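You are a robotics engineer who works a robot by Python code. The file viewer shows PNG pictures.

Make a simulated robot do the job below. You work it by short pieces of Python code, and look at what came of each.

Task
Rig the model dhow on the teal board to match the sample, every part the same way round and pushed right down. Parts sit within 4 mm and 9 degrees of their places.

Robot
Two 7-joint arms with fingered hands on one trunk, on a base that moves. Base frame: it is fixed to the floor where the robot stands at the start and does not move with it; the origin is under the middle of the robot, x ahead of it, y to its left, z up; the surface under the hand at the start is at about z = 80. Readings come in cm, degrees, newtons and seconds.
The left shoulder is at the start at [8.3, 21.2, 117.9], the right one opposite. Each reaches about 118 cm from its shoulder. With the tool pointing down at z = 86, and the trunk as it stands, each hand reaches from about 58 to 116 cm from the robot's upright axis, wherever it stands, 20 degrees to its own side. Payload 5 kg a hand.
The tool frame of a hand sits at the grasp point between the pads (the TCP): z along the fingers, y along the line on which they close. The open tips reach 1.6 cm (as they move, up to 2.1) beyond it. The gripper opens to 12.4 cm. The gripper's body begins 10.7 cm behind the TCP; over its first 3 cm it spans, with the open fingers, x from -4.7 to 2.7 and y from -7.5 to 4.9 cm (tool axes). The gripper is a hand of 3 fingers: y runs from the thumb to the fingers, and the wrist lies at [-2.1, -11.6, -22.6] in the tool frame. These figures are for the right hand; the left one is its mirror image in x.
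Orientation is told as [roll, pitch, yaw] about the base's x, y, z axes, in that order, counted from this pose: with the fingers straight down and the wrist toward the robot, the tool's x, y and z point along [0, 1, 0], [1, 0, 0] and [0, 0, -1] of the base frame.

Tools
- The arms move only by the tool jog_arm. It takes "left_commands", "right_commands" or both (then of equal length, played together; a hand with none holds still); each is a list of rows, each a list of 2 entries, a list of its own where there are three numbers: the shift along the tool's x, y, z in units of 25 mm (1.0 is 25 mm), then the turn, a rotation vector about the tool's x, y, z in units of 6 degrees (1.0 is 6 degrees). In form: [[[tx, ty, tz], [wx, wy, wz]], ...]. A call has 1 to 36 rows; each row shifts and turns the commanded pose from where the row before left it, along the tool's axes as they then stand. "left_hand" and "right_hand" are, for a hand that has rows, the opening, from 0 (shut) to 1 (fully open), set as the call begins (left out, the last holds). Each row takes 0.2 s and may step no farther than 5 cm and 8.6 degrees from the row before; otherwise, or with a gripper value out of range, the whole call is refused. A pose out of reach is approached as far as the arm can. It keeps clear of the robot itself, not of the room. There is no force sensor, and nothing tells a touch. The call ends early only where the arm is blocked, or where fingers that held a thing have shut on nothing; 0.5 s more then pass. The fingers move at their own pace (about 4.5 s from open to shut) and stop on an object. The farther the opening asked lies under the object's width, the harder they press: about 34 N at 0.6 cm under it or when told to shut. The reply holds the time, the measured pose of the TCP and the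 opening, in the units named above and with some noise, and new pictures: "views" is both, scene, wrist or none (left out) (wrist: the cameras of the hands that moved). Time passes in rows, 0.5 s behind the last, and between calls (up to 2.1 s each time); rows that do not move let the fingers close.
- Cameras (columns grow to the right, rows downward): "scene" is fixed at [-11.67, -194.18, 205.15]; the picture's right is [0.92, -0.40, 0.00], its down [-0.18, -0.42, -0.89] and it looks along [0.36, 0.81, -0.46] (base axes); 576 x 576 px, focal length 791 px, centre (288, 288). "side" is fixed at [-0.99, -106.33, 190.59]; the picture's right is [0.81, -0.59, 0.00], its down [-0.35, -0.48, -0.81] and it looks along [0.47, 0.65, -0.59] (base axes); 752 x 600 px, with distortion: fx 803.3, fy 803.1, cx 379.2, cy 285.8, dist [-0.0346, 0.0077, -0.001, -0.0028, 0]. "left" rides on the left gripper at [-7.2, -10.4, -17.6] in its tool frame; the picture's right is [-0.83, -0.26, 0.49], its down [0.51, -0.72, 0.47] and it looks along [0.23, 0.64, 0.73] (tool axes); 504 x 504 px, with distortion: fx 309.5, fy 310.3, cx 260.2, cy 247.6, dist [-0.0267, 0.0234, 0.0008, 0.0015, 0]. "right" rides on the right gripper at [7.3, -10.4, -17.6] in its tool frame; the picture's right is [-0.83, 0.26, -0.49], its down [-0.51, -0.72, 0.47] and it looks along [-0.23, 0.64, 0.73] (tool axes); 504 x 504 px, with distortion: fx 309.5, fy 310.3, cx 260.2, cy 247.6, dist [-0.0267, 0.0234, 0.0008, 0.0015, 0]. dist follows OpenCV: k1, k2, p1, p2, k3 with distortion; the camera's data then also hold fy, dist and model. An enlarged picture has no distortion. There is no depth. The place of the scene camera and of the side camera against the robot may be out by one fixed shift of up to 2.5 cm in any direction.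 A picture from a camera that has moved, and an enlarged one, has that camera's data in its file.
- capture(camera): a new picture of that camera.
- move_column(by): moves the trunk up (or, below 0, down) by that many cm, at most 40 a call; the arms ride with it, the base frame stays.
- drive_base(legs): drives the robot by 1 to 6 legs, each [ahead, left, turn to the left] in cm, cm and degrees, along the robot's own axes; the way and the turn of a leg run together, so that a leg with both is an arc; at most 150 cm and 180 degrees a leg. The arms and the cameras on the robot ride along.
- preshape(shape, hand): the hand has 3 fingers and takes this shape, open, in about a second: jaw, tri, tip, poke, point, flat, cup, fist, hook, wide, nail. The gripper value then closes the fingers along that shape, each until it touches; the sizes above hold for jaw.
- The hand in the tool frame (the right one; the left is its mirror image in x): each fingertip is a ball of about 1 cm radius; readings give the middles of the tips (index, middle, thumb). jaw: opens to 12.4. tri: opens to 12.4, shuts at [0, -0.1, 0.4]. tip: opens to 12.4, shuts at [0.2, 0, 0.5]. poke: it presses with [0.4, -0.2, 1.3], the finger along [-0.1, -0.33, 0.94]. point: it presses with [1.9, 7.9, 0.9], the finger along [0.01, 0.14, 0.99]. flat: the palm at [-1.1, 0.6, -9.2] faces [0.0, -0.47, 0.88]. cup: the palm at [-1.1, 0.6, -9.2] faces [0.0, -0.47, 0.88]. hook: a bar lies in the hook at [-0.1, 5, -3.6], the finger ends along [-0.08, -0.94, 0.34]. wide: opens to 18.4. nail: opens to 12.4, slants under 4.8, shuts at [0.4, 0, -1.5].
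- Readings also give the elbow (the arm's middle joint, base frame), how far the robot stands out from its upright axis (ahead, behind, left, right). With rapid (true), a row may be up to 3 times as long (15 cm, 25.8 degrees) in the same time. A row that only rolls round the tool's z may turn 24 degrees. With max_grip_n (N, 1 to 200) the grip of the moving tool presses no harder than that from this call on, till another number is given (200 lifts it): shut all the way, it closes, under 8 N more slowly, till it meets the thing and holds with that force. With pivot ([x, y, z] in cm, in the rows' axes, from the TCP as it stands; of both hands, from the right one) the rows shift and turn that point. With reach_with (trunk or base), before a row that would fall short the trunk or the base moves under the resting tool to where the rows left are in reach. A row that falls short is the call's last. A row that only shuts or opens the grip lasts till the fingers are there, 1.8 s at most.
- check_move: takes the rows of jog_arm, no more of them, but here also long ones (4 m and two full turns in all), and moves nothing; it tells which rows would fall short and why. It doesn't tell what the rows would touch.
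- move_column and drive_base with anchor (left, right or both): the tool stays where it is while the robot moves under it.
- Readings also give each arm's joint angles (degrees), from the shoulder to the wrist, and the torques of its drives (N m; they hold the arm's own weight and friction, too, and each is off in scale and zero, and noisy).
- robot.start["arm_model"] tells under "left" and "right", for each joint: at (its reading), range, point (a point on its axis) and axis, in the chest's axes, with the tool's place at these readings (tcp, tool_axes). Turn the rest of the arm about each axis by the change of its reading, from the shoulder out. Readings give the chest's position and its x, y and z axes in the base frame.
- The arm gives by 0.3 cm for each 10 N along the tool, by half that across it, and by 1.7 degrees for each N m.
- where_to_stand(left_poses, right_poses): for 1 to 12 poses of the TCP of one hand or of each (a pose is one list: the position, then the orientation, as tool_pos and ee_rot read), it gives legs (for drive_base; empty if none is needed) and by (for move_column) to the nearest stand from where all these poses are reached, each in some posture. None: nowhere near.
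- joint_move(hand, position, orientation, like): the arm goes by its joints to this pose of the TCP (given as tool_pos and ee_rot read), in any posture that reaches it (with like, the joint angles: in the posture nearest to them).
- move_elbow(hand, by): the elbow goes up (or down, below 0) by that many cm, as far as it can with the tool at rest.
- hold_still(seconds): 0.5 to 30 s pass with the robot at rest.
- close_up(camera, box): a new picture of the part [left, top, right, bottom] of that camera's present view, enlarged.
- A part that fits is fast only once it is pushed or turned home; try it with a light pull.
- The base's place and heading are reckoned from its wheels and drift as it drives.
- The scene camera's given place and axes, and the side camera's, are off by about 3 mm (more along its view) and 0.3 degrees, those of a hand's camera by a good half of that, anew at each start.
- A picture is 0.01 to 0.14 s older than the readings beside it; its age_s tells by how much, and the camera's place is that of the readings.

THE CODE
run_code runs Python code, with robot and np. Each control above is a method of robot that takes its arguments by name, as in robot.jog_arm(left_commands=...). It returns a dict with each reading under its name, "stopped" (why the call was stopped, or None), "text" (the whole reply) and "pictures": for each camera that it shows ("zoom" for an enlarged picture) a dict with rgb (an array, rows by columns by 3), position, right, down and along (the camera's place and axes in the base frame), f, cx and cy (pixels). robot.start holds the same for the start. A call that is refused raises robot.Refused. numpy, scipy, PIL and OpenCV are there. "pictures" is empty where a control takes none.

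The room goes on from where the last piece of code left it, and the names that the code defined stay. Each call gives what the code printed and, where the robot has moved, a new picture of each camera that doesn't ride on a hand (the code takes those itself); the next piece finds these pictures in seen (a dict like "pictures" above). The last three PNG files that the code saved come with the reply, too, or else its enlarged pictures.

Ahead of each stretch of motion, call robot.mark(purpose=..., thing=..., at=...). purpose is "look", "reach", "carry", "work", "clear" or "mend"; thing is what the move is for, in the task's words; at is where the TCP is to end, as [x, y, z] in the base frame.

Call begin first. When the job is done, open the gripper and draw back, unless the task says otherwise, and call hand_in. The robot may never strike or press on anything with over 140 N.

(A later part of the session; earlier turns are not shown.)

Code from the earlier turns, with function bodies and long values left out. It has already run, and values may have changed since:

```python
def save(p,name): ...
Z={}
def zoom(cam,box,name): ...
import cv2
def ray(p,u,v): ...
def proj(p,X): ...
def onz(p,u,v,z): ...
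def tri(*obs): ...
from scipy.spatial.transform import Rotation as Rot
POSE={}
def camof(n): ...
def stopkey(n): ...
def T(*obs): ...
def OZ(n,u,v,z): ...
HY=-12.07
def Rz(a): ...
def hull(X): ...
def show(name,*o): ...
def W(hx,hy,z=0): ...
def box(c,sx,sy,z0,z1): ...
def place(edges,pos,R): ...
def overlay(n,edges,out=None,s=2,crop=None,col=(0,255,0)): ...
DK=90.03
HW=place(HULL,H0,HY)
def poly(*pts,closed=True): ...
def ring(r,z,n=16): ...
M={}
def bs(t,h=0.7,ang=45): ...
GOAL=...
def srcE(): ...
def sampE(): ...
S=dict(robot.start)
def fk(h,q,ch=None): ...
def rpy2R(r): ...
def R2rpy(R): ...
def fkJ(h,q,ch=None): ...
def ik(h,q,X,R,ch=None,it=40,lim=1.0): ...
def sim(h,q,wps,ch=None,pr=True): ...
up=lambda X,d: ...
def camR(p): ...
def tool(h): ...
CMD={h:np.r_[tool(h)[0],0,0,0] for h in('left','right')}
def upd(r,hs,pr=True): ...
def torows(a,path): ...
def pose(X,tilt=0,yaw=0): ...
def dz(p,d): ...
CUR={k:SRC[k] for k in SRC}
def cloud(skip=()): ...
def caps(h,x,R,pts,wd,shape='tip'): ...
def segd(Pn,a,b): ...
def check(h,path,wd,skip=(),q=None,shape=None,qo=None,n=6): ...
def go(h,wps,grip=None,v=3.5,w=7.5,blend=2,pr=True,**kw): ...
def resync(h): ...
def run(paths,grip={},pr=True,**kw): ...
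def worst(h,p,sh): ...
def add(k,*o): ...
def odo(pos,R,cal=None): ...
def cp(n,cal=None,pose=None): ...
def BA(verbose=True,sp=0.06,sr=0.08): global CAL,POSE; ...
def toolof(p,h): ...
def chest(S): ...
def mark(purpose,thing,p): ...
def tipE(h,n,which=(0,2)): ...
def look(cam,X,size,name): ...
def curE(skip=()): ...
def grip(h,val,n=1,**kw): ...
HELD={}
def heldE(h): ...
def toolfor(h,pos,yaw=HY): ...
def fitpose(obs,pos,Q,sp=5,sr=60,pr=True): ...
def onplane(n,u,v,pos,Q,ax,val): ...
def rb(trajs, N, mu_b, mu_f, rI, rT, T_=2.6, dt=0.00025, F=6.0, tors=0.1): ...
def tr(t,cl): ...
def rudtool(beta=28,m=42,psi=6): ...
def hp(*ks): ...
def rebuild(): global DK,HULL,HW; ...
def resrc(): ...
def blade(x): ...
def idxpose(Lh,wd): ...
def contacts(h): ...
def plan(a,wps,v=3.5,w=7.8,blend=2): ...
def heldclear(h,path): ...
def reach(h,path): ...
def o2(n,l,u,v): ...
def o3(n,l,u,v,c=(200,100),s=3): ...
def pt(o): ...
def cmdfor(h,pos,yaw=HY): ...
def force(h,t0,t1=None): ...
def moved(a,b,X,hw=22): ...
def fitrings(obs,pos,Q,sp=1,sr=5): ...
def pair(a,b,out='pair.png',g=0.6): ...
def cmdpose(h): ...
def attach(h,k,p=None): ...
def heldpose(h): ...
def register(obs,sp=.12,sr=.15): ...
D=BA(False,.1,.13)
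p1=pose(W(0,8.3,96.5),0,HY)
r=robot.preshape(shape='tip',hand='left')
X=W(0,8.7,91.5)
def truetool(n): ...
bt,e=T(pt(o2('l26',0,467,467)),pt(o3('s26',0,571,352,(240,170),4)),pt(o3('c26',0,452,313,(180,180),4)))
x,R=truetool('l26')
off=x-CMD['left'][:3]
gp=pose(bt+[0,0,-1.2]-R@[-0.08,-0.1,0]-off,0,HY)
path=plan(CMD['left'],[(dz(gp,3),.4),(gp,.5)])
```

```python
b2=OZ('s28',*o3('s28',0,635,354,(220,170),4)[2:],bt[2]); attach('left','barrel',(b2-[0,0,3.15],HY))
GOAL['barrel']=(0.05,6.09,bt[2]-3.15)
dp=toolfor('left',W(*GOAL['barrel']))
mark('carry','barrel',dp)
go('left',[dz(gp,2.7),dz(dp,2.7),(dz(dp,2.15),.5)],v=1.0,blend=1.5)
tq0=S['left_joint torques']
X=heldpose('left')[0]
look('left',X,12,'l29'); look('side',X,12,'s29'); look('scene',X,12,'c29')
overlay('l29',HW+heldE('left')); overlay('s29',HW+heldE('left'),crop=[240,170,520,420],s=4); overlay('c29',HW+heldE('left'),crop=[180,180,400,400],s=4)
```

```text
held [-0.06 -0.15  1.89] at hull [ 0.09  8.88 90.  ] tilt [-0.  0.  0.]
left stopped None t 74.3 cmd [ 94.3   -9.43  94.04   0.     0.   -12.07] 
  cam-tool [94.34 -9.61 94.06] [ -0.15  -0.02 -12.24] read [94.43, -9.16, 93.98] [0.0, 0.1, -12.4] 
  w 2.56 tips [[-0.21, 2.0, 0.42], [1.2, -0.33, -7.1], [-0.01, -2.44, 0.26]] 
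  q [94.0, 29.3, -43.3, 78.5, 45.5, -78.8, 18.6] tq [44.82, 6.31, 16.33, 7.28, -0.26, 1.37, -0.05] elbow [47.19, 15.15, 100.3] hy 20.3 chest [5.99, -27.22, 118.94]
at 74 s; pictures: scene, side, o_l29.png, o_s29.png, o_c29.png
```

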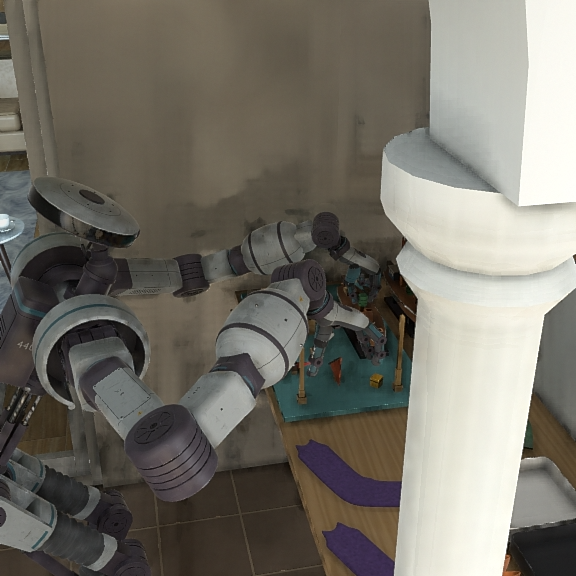

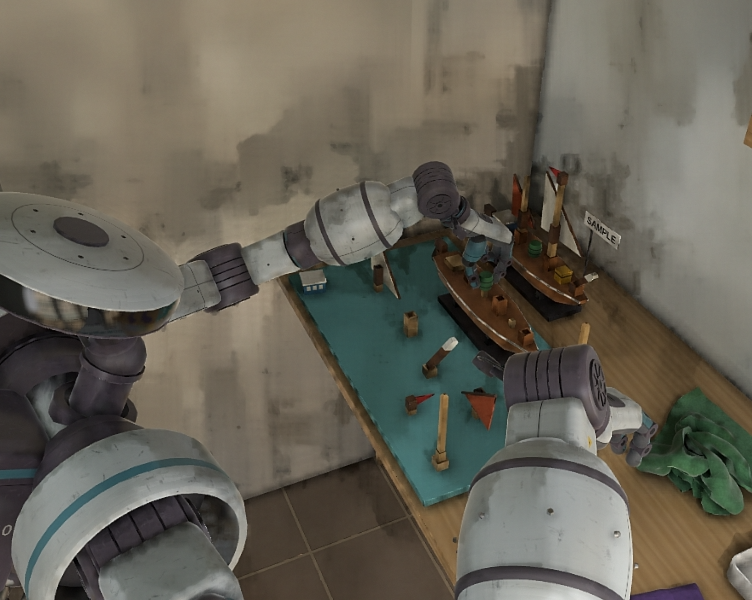

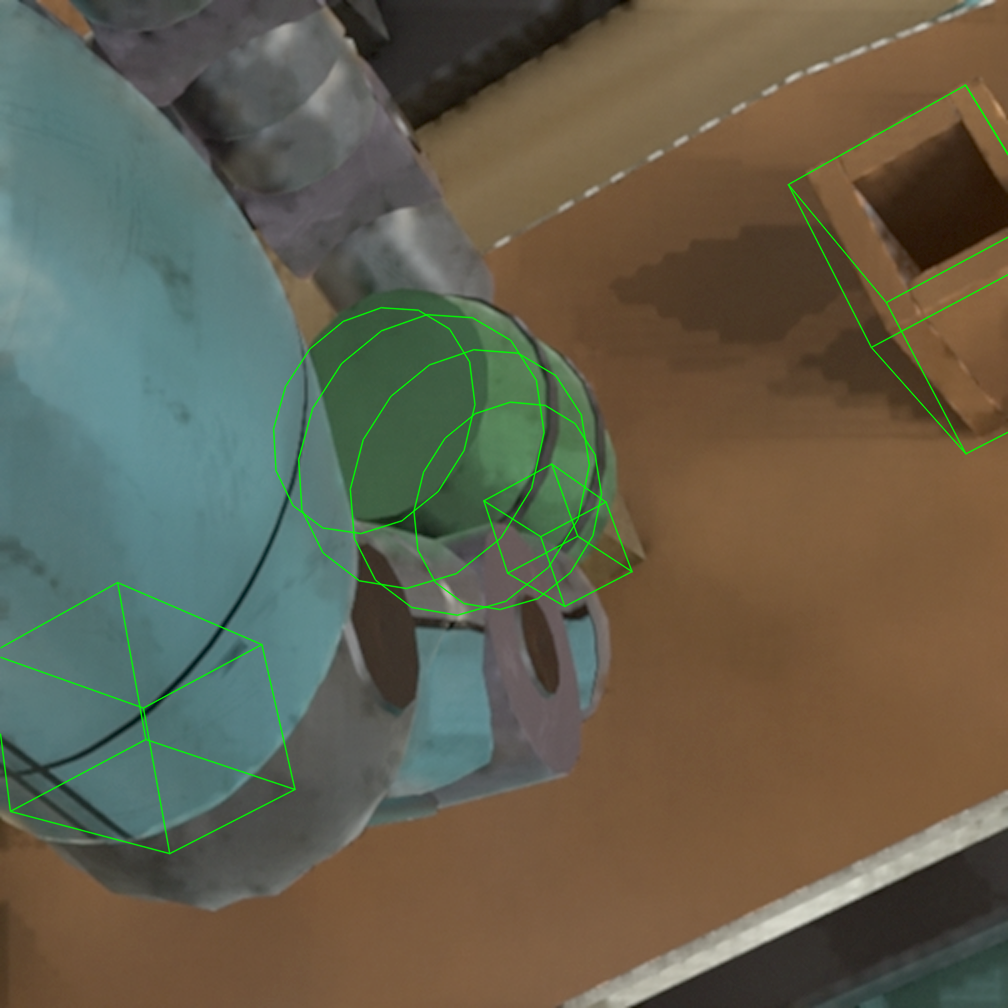

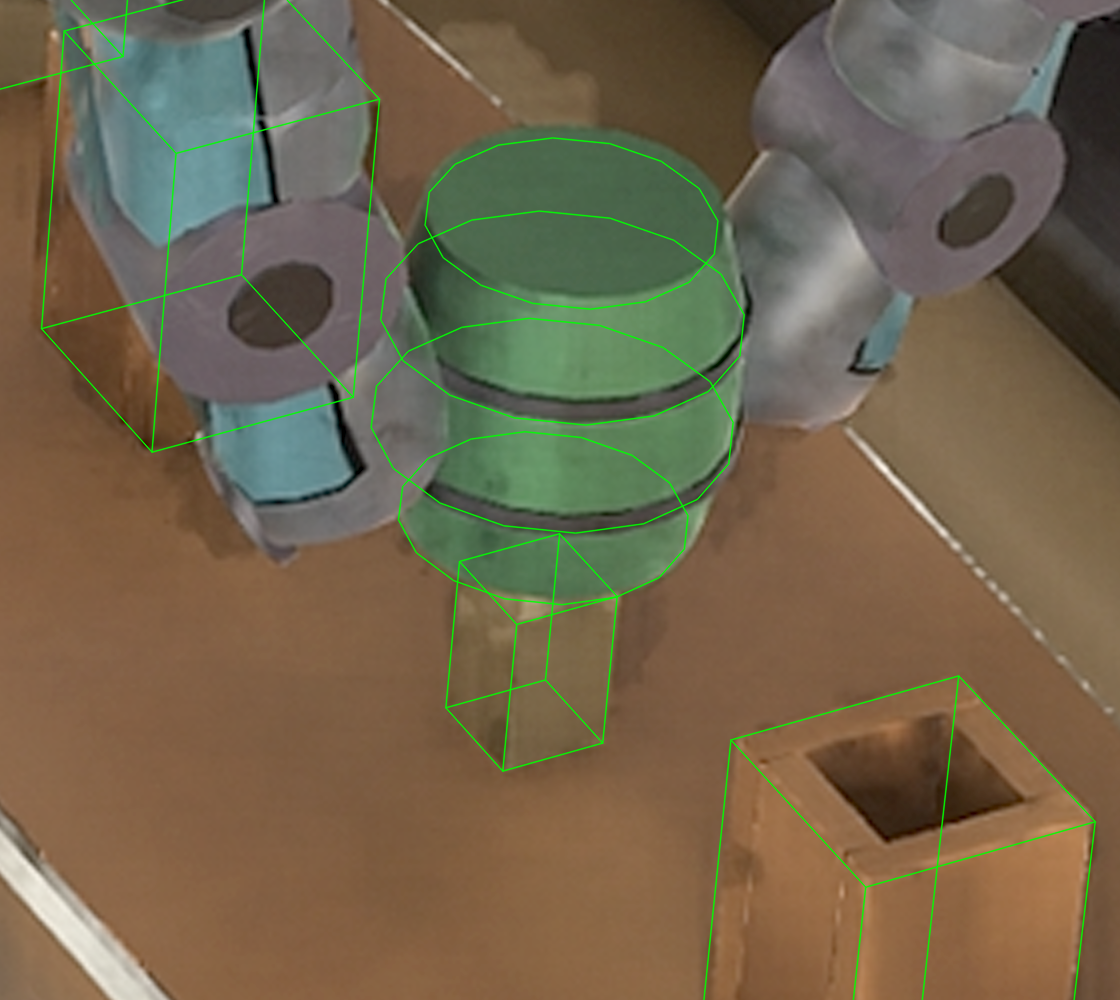

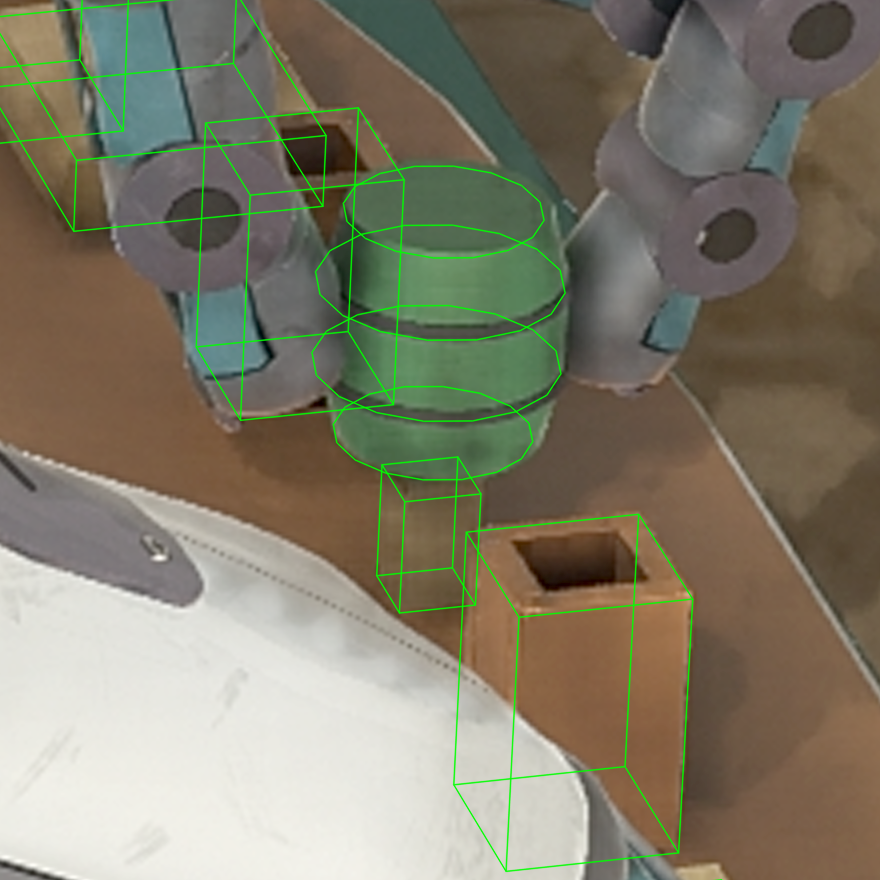

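```python
dp[:3]+=W(-0.07,0)-W(0,0); HELD['left'][1]+=[0,.07,0]
go('left',[(dz(dp,1.95),.25),(dz(dp,1.25),.25)],blend=1); print('F',force('left',tq0))
X=heldpose('left')[0]
look('left',X,12,'l30'); look('side',X,12,'s30')
overlay('l30',HW+heldE('left')); overlay('s30',heldE('left'),crop=[240,170,520,420],s=4)
```

```text
left stopped None t 75.7 cmd [ 94.23  -9.41  93.14   0.     0.   -12.07] 
  cam-tool [94.24 -9.57 93.11] [ -0.14  -0.01 -12.36] read [94.36, -9.06, 93.05] [0.0, 0.0, -12.4] 
  w 2.62 tips [[-0.21, 2.0, 0.42], [1.2, -0.33, -7.1], [0.04, -2.31, 0.29]] 
  q [93.3, 29.4, -43.3, 78.7, 45.2, -78.2, 18.7] tq [43.02, 5.95, 15.51, 6.42, -0.18, 0.73, 0.05] elbow [47.06, 14.87, 100.09] hy 20.0 chest [5.97, -27.23, 118.94]
F [ 1.33 -0.25  2.02]
at 76 s; pictures: scene, side, s30.png, o_l30.png, o_s30.png
```

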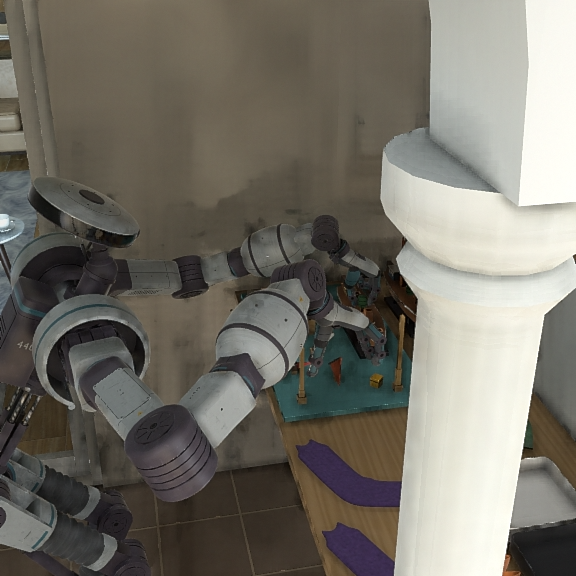

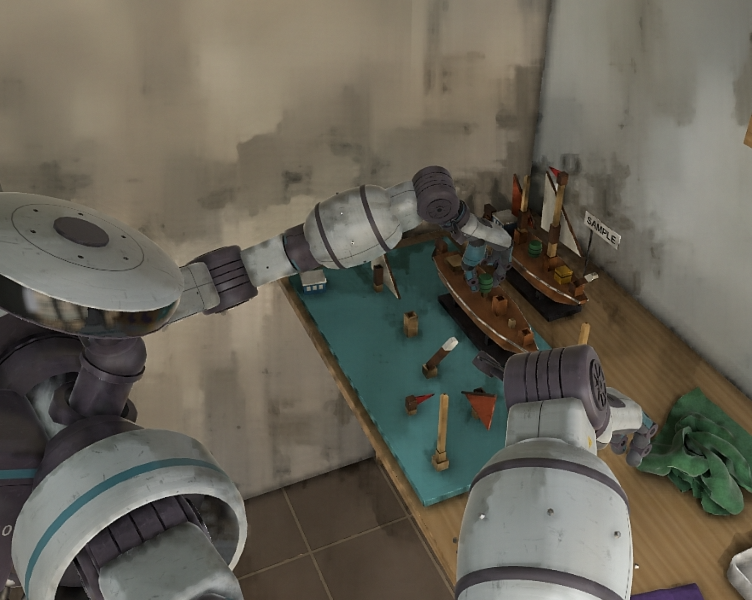

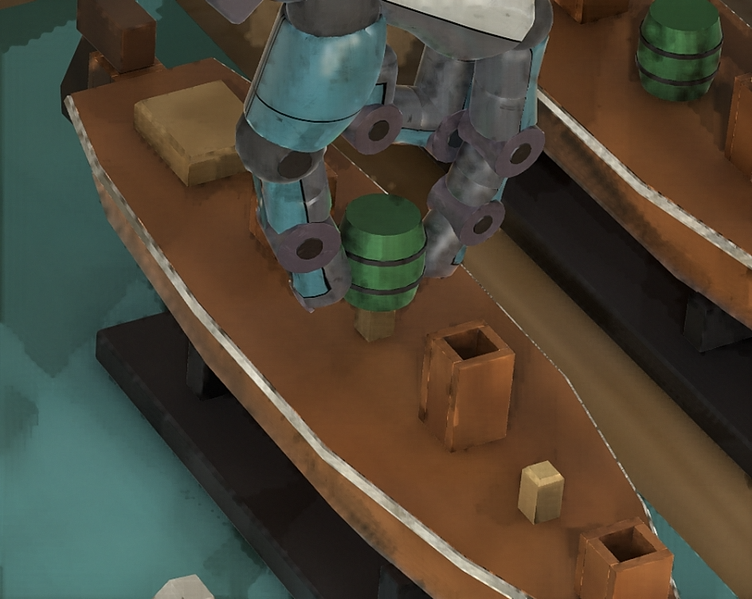

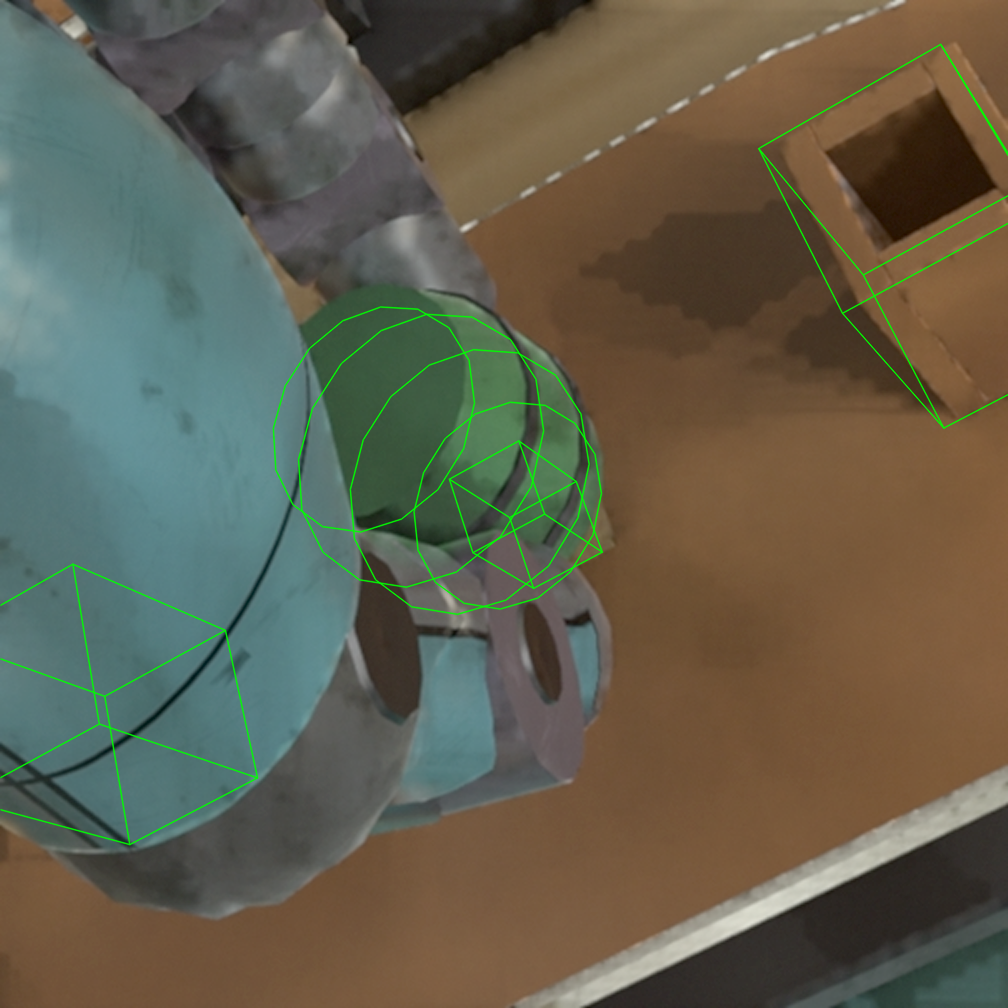

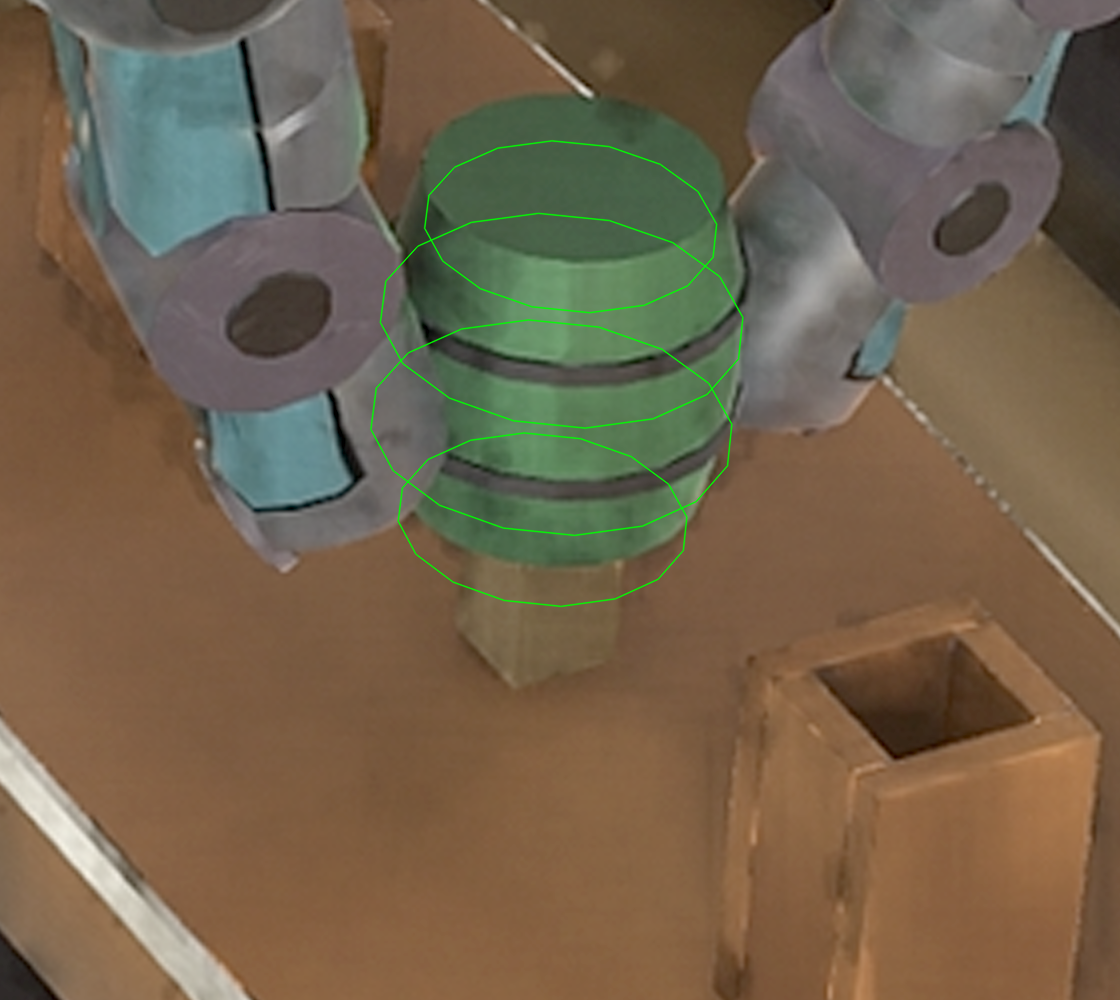

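```python
register([o2('l30',D['mni_fs'][0],826,151),o2('l30',D['mn_fb'][0],955,39),o2('l30',D['mni_ns'][0],886,250),o2('l30',D['mni_fb'][0],937,87),o2('l30',D['mni_nb'][0],999,188)])
c=(240,170); top=(1.30,3.22); bot=(1.30,0); h1=(1.57,2.2); h0=(1.57,1.0)
M['barrel']=ring(*bot)+ring(*h0)+ring(*h1)+ring(*top)
obs=[o2('l30',top,385,283),o2('l30',top,305,321),o2('l30',top,450,320),o2('l30',top,465,380),o2('l30',top,435,460),o2('l30',h1,531,410),o2('l30',h0,586,450),o2('l30',h1,505,500),
o3('s30',top,422,175,c,4),o3('s30',top,570,94,c,4),o3('s30',top,580,263,c,4),o3('s30',top,724,183,c,4),o3('s30',bot,555,567,c,4),o3('s30',bot,425,524,c,4),o3('s30',bot,680,530,c,4),o3('s30',h1,575,374,c,4),o3('s30',h0,565,489,c,4)]
bpose=fitrings(obs,*heldpose('left')); attach('left','barrel',bpose)
obs=[o2('l26',top,470,400),o2('l26',top,406,470),o2('l26',top,527,460),o2('l26',top,460,534),o3('s26',top,420,348,c,4),o3('s26',top,570,267,c,4),o3('s26',top,575,436,c,4),o3('s26',top,722,357,c,4),o3('s26',bot,550,732,c,4),o3('s26',h1,570,547,c,4),o3('s26',h0,560,659,c,4)]
print(hull(fitrings(obs,*CUR['barrel'])[0]))
print('peg top',hull(T(pt(o2('l28',0,693,375)),pt(o3('s26',0,697,660,c,4)))[0]),hull(T(pt(o2('l26',0,625,428)),pt(o3('s26',0,697,660,c,4)))[0]))
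for u,v in[(683,693),(755,675),(713,628)]: print(hull(OZ('s26',*o3('s26',0,u,v,c,4)[2:],91.75)))
overlay('l30',HW+heldE('left'))
```

```text
reg [ 0.08  0.13  0.01  0.06 -0.04  0.02] [1.7 1.4 2.  1.1 1.8]
shift [-0.02 -0.01  0.41] turn [-1.21  1.25] sd [0.06 0.06 0.05 1.01 1.05] [-0.3  0.9 -0.4 -0.9  0.3  1.4 -0.2  0.2 -0.3  0.7 -0.7  0.6  0.3  0.5
 -0.2  0.6  0.6]
held [-0.07 -0.1   1.48] at hull [ 0.03  6.08 91.66] tilt [-1.45  0.97  0.01]
shift [-0.   -0.02 -0.03] turn [-0.57  0.28] sd [0.18 0.15 0.07 2.54 2.91] [-0.  -0.2 -0.1  0.4 -0.7  0.6 -0.3 -0.3  0.4  0.3  0.1]
[ 0.22  8.8  89.97]
peg top [-0.03  5.88 91.92] [-0.    5.97 91.83]
[-0.33  5.69 91.75]
[ 0.37  5.66 91.75]
[ 0.38  6.4  91.75]
at 76 s; pictures: o_l30.png
```

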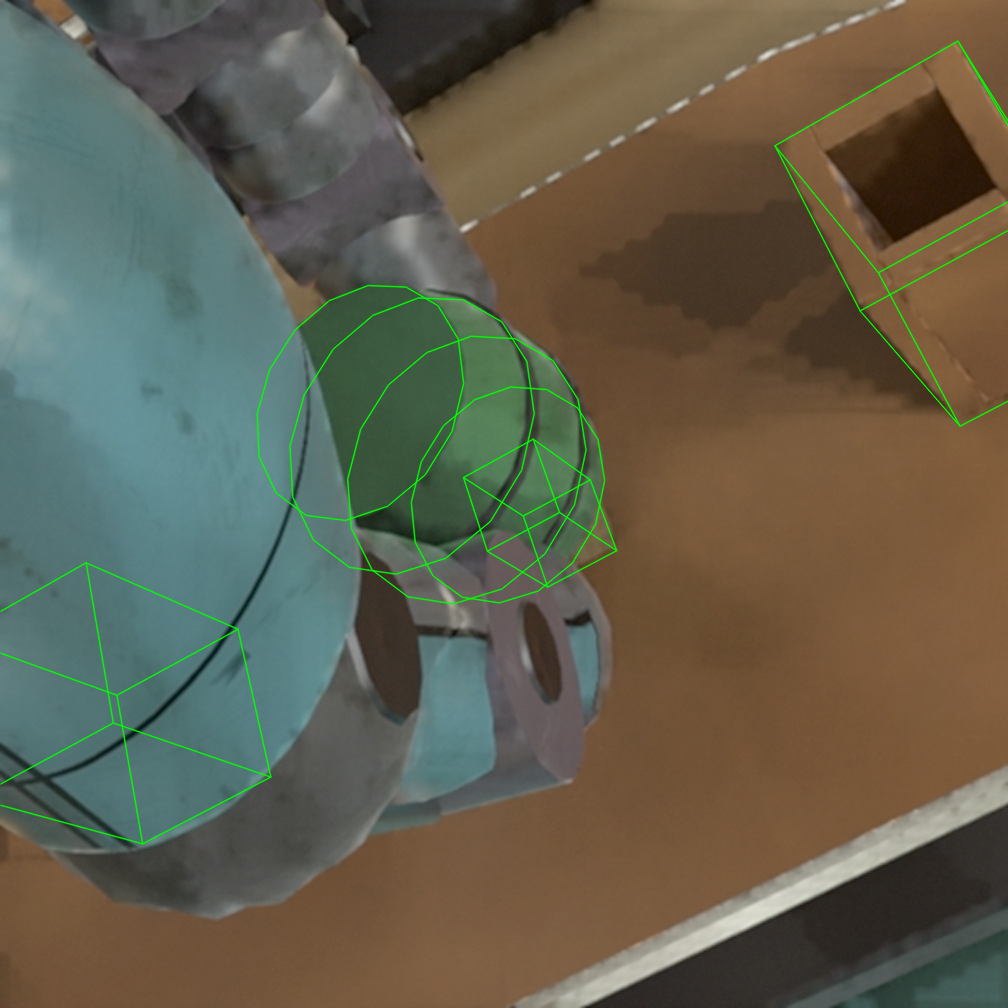

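```python
def about(p,c,ang,d=(0,0,0)):
    c=np.array(c,float); return np.r_[Rz(ang)@(p[:3]-c)+c+d,p[3],p[4],p[5]+ang]
cb=W(0.03,6.05,92); p0=CMD['left'].copy()
mark('work','barrel',dp)
go('left',[about(p0,cb,-16,(0,-.04,-.12))],w=3.5,blend=1,grip=0,max_grip_n=12); print('F',force('left',tq0))
look('left',X,12,'l31'); look('side',X,12,'s31'); moved('s30','s31',W(-.5,5,93.3),16)
overlay('l31',HW+heldE('left')); overlay('s31',heldE('left'),crop=[240,170,520,420],s=4)
```

```text
left stopped None t 77.2 cmd [ 94.25  -9.49  93.02   0.     0.   -28.07] 
  cam-tool [94.39 -9.5  93.19] [  0.04  -0.23 -28.02] read [94.28, -9.37, 93.19] [0.1, -0.1, -28.2] 
  w 2.38 tips [[-0.21, 2.0, 0.42], [1.2, -0.33, -7.1], [0.04, -2.31, 0.29]] 
  q [93.9, 29.6, -42.0, 74.8, 55.6, -75.5, 0.1] tq [42.68, 6.32, 13.26, 6.45, 0.25, 0.91, -0.08] elbow [47.01, 15.38, 100.38] hy 20.5 chest [5.95, -27.23, 118.94]
F [1.4  0.86 3.02]
rise -0.04 cm px [3.   1.25] score 0.89
at 77 s; pictures: scene, side, s31.png, o_l31.png, o_s31.png
```

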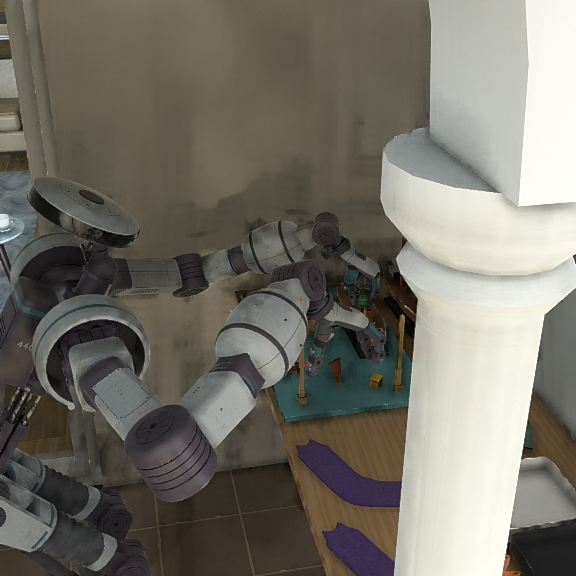

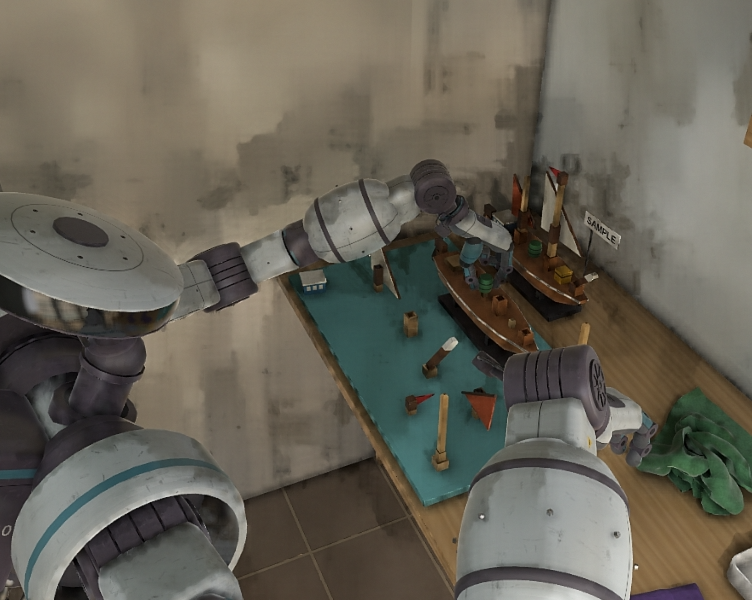

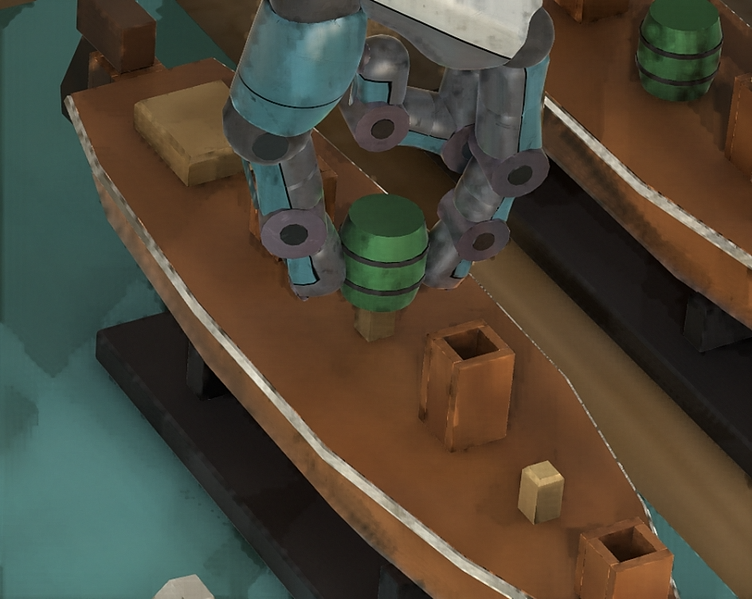

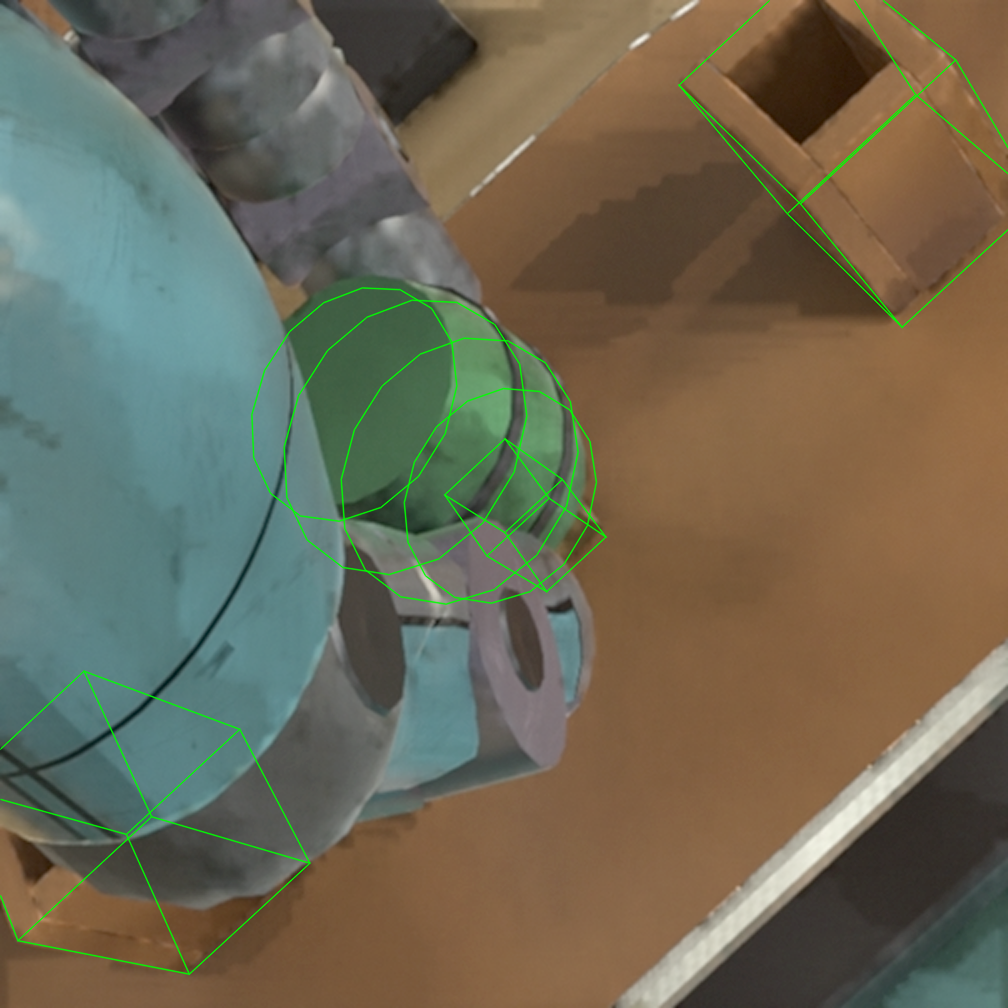

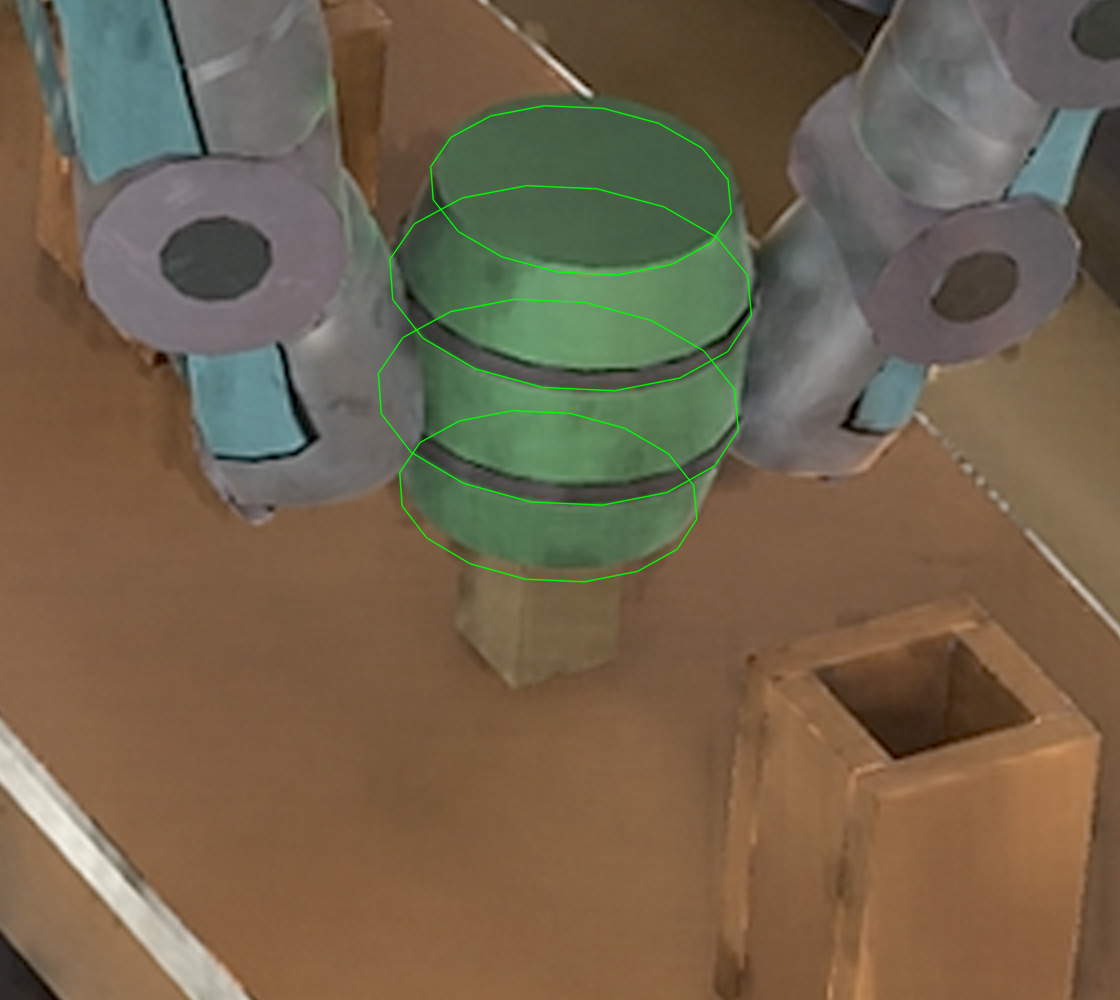

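```python
def moved(a,b,X,hw=22):
    q=cp(a); u,v=np.round(proj(q,X)).astype(int); g=lambda n:cv2.resize(np.asarray(Z[n]['rgb']).astype(np.float32),None,fx=4,fy=4,interpolation=cv2.INTER_CUBIC)
    A=g(a)[4*(v-hw):4*(v+hw),4*(u-hw):4*(u+hw)]; m=16; B=g(b)[4*(v-hw-m):4*(v+hw+m),4*(u-hw-m):4*(u+hw+m)]
    _,sc,_,l=cv2.minMaxLoc(cv2.matchTemplate(B,A,cv2.TM_CCOEFF_NORMED)); d=np.array(l)/4-m; e=proj(q,np.array(X)+[0,0,1])-proj(q,X)
    print('rise %.2f cm'%(d@e/(e@e)),'px',d,'score %.2f'%sc); return d@e/(e@e),d,sc
for i,ang in enumerate([-30,-44]):
    go('left',[about(p0,cb,ang,(-.03,-.04,-.2-.04*i))],w=3.5,blend=1,pr=False); print(ang,'F',force('left',tq0),S['left_width'])
    look('side',X,12,'s32'); rz,d,sc=moved('s30','s32',W(-.5,5,93.3),16)
    if rz<-0.14 or abs(d[0])>6 or sc<0.6: break
look('left',X,12,'l32')
overlay('l32',HW+heldE('left')); overlay('s32',heldE('left'),crop=[240,170,520,420],s=4)
```

```text
-30 F [3.8  1.82 1.79] 2.37
rise -0.08 cm px [2.5  2.25] score 0.89
-44 F [3.66 1.86 1.88] 2.37
rise -0.24 cm px [1.5  5.75] score 0.86
at 80 s; pictures: scene, side, l32.png, o_l32.png, o_s32.png
```

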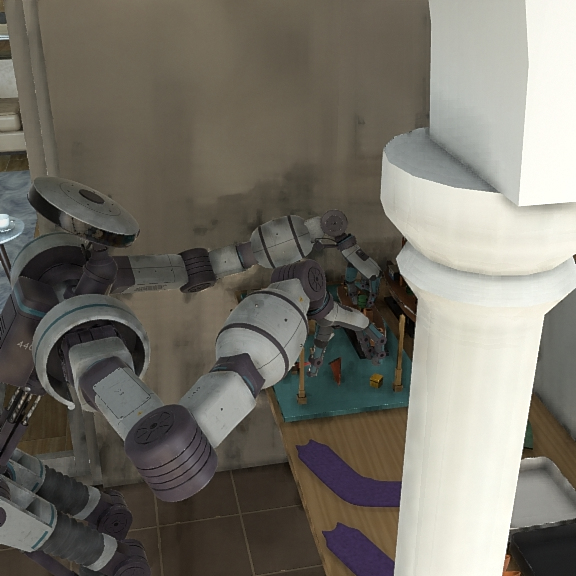

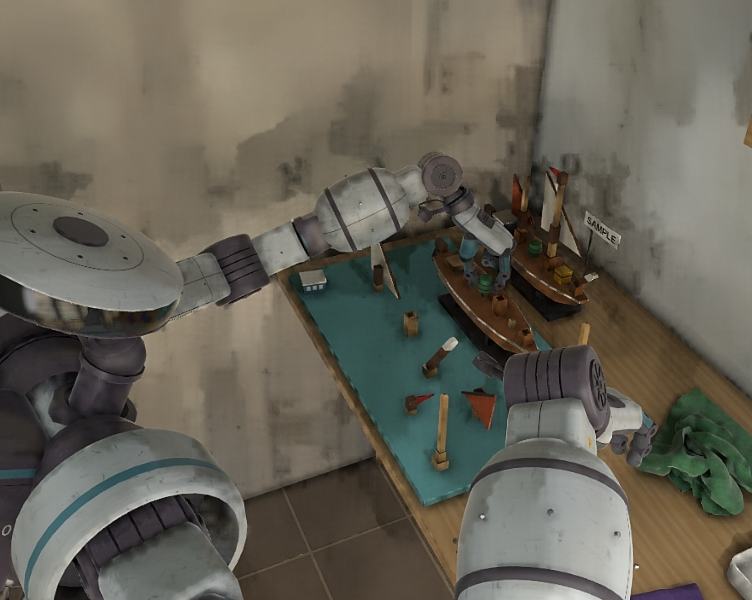

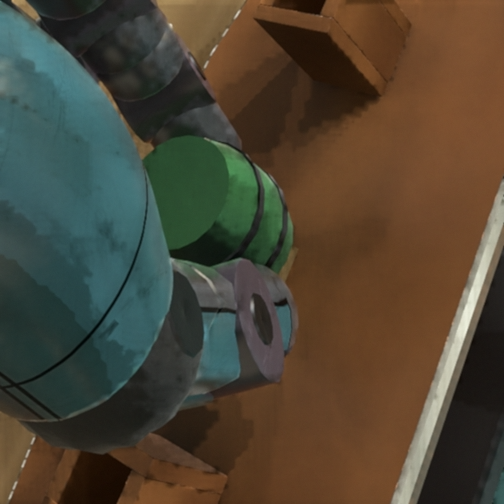

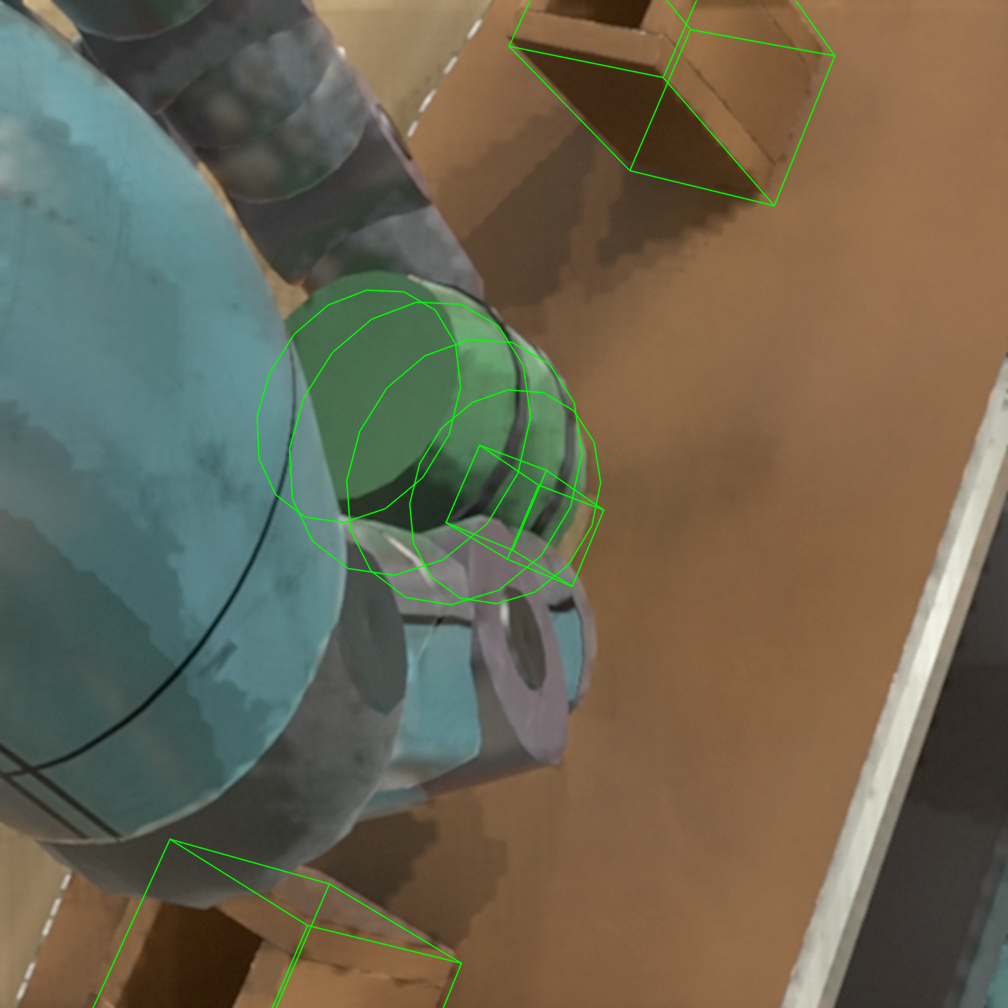

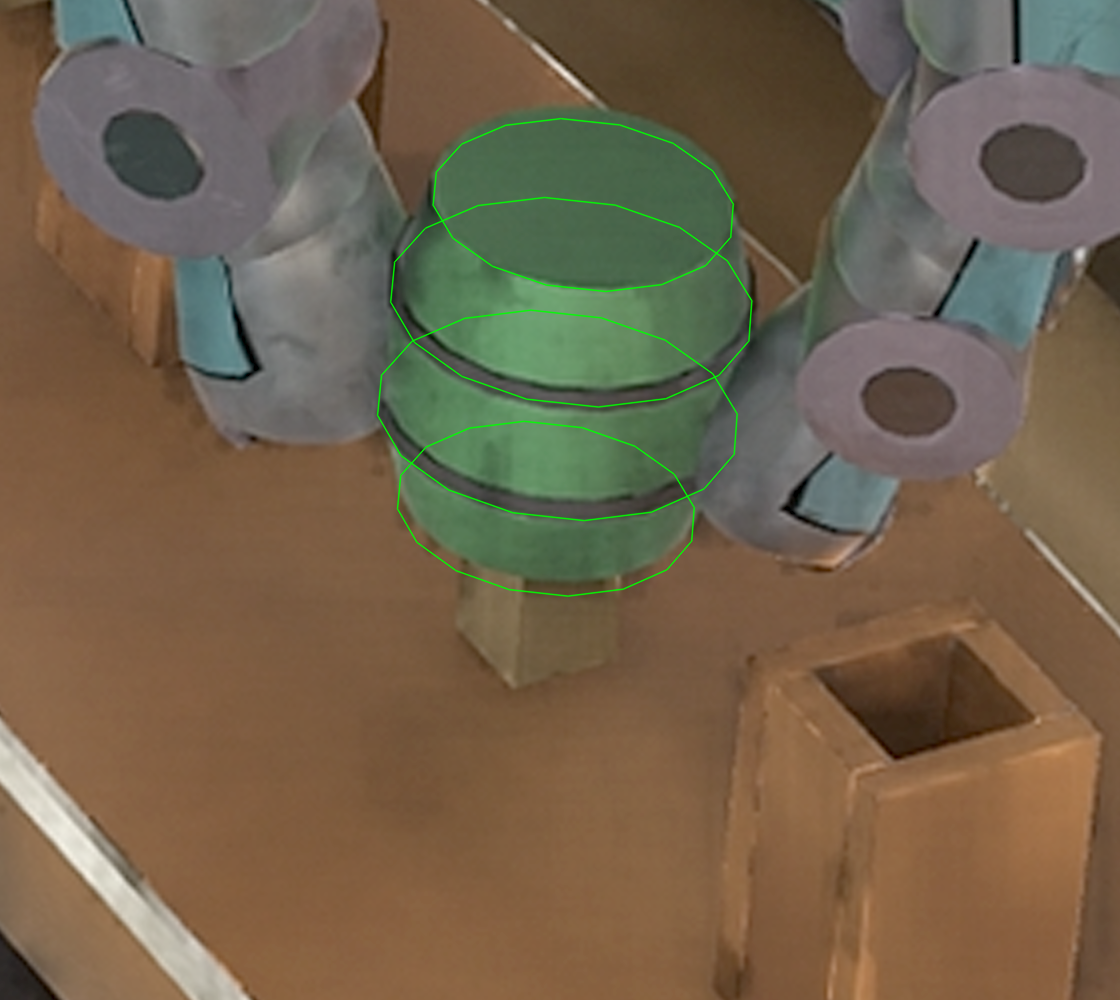

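```python
register([o2('l32',D['mn_fs'][0],513,38),o2('l32',D['mn_ns'][0],664,68),o2('l32',D['mni_ns'][0],640,28),o2('l32',W(-.96,10.96,DK),457,958)])
obs=[o2('l32',top,380,270),o2('l32',top,288,318),o2('l32',top,445,312),o2('l32',top,456,370),o2('l32',top,420,457),o2('l32',top,350,498),o2('l32',h1,521,400),o2('l32',h0,572,440),o2('l32',h1,495,487),
o3('s32',top,432,185,c,4),o3('s32',top,570,106,c,4),o3('s32',top,590,287,c,4),o3('s32',top,734,208,c,4),o3('s32',bot,555,581,c,4),o3('s32',bot,410,521,c,4),o3('s32',bot,680,538,c,4),o3('s32',h1,585,396,c,4),o3('s32',h0,570,508,c,4)]
bpose=fitrings(obs,*heldpose('left')); attach('left','barrel',bpose)
yw=Rot.from_matrix(bpose[1]).as_euler('zyx',degrees=True)[0]; hb=hull(bpose[0])
dp=toolfor('left',W((hb[0]+.03)/2,(hb[1]+6.05)/2,89.97),yw); print(dp)
go('left',[(dz(dp,hb[2]-89.97-0.15),.2),(dz(dp,0.95),.25)],w=2.5,blend=1); print('F',force('left',tq0))
look('side',X,12,'s33'); moved('s32','s33',W(-.5,5,93.1),16)
overlay('s33',heldE('left'),crop=[240,170,520,420],s=4)
```

```text
reg [-0.01  0.03  0.02 -0.01  0.01  0.05] [2.6 1.8 2.4 1.8]
shift [0.03 0.04 0.2 ] turn [ 2.33 -0.8 ] sd [0.05 0.06 0.03 1.02 0.89] [-1.3 -0.1  0.4  0.2 -0.9  1.   2.1  1.3  0.4 -1.9  1.4 -1.2  2.  -0.6
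 -1.5  0.5  0.1 -0.3]
held [-0.03 -0.11  1.28] at hull [ 0.05  6.07 91.61] tilt [  2.08   1.41 -43.99]
[ 94.19  -9.51  91.26  -0.52  -2.45 -56.08]
left stopped None t 80.8 cmd [ 94.19  -9.51  92.21  -0.52  -2.45 -56.08] 
  cam-tool [94.19 -9.63 92.52] [ -0.47  -2.77 -55.93] read [94.3, -9.21, 92.41] [-0.4, -2.5, -56.1] 
  w 2.36 tips [[-0.21, 2.0, 0.42], [1.2, -0.33, -7.1], [0.04, -2.31, 0.29]] 
  q [95.6, 27.5, -39.7, 63.8, 74.2, -77.4, -35.2] tq [42.87, 5.04, 12.72, 5.97, 0.58, 0.73, -0.32] elbow [48.4, 13.86, 101.66] hy 19.3 chest [5.87, -27.25, 119.02]
F [2.23 1.89 3.05]
rise -0.04 cm px [-2.75  0.75] score 0.93
at 81 s; pictures: scene, side, s33.png, o_s33.png
```

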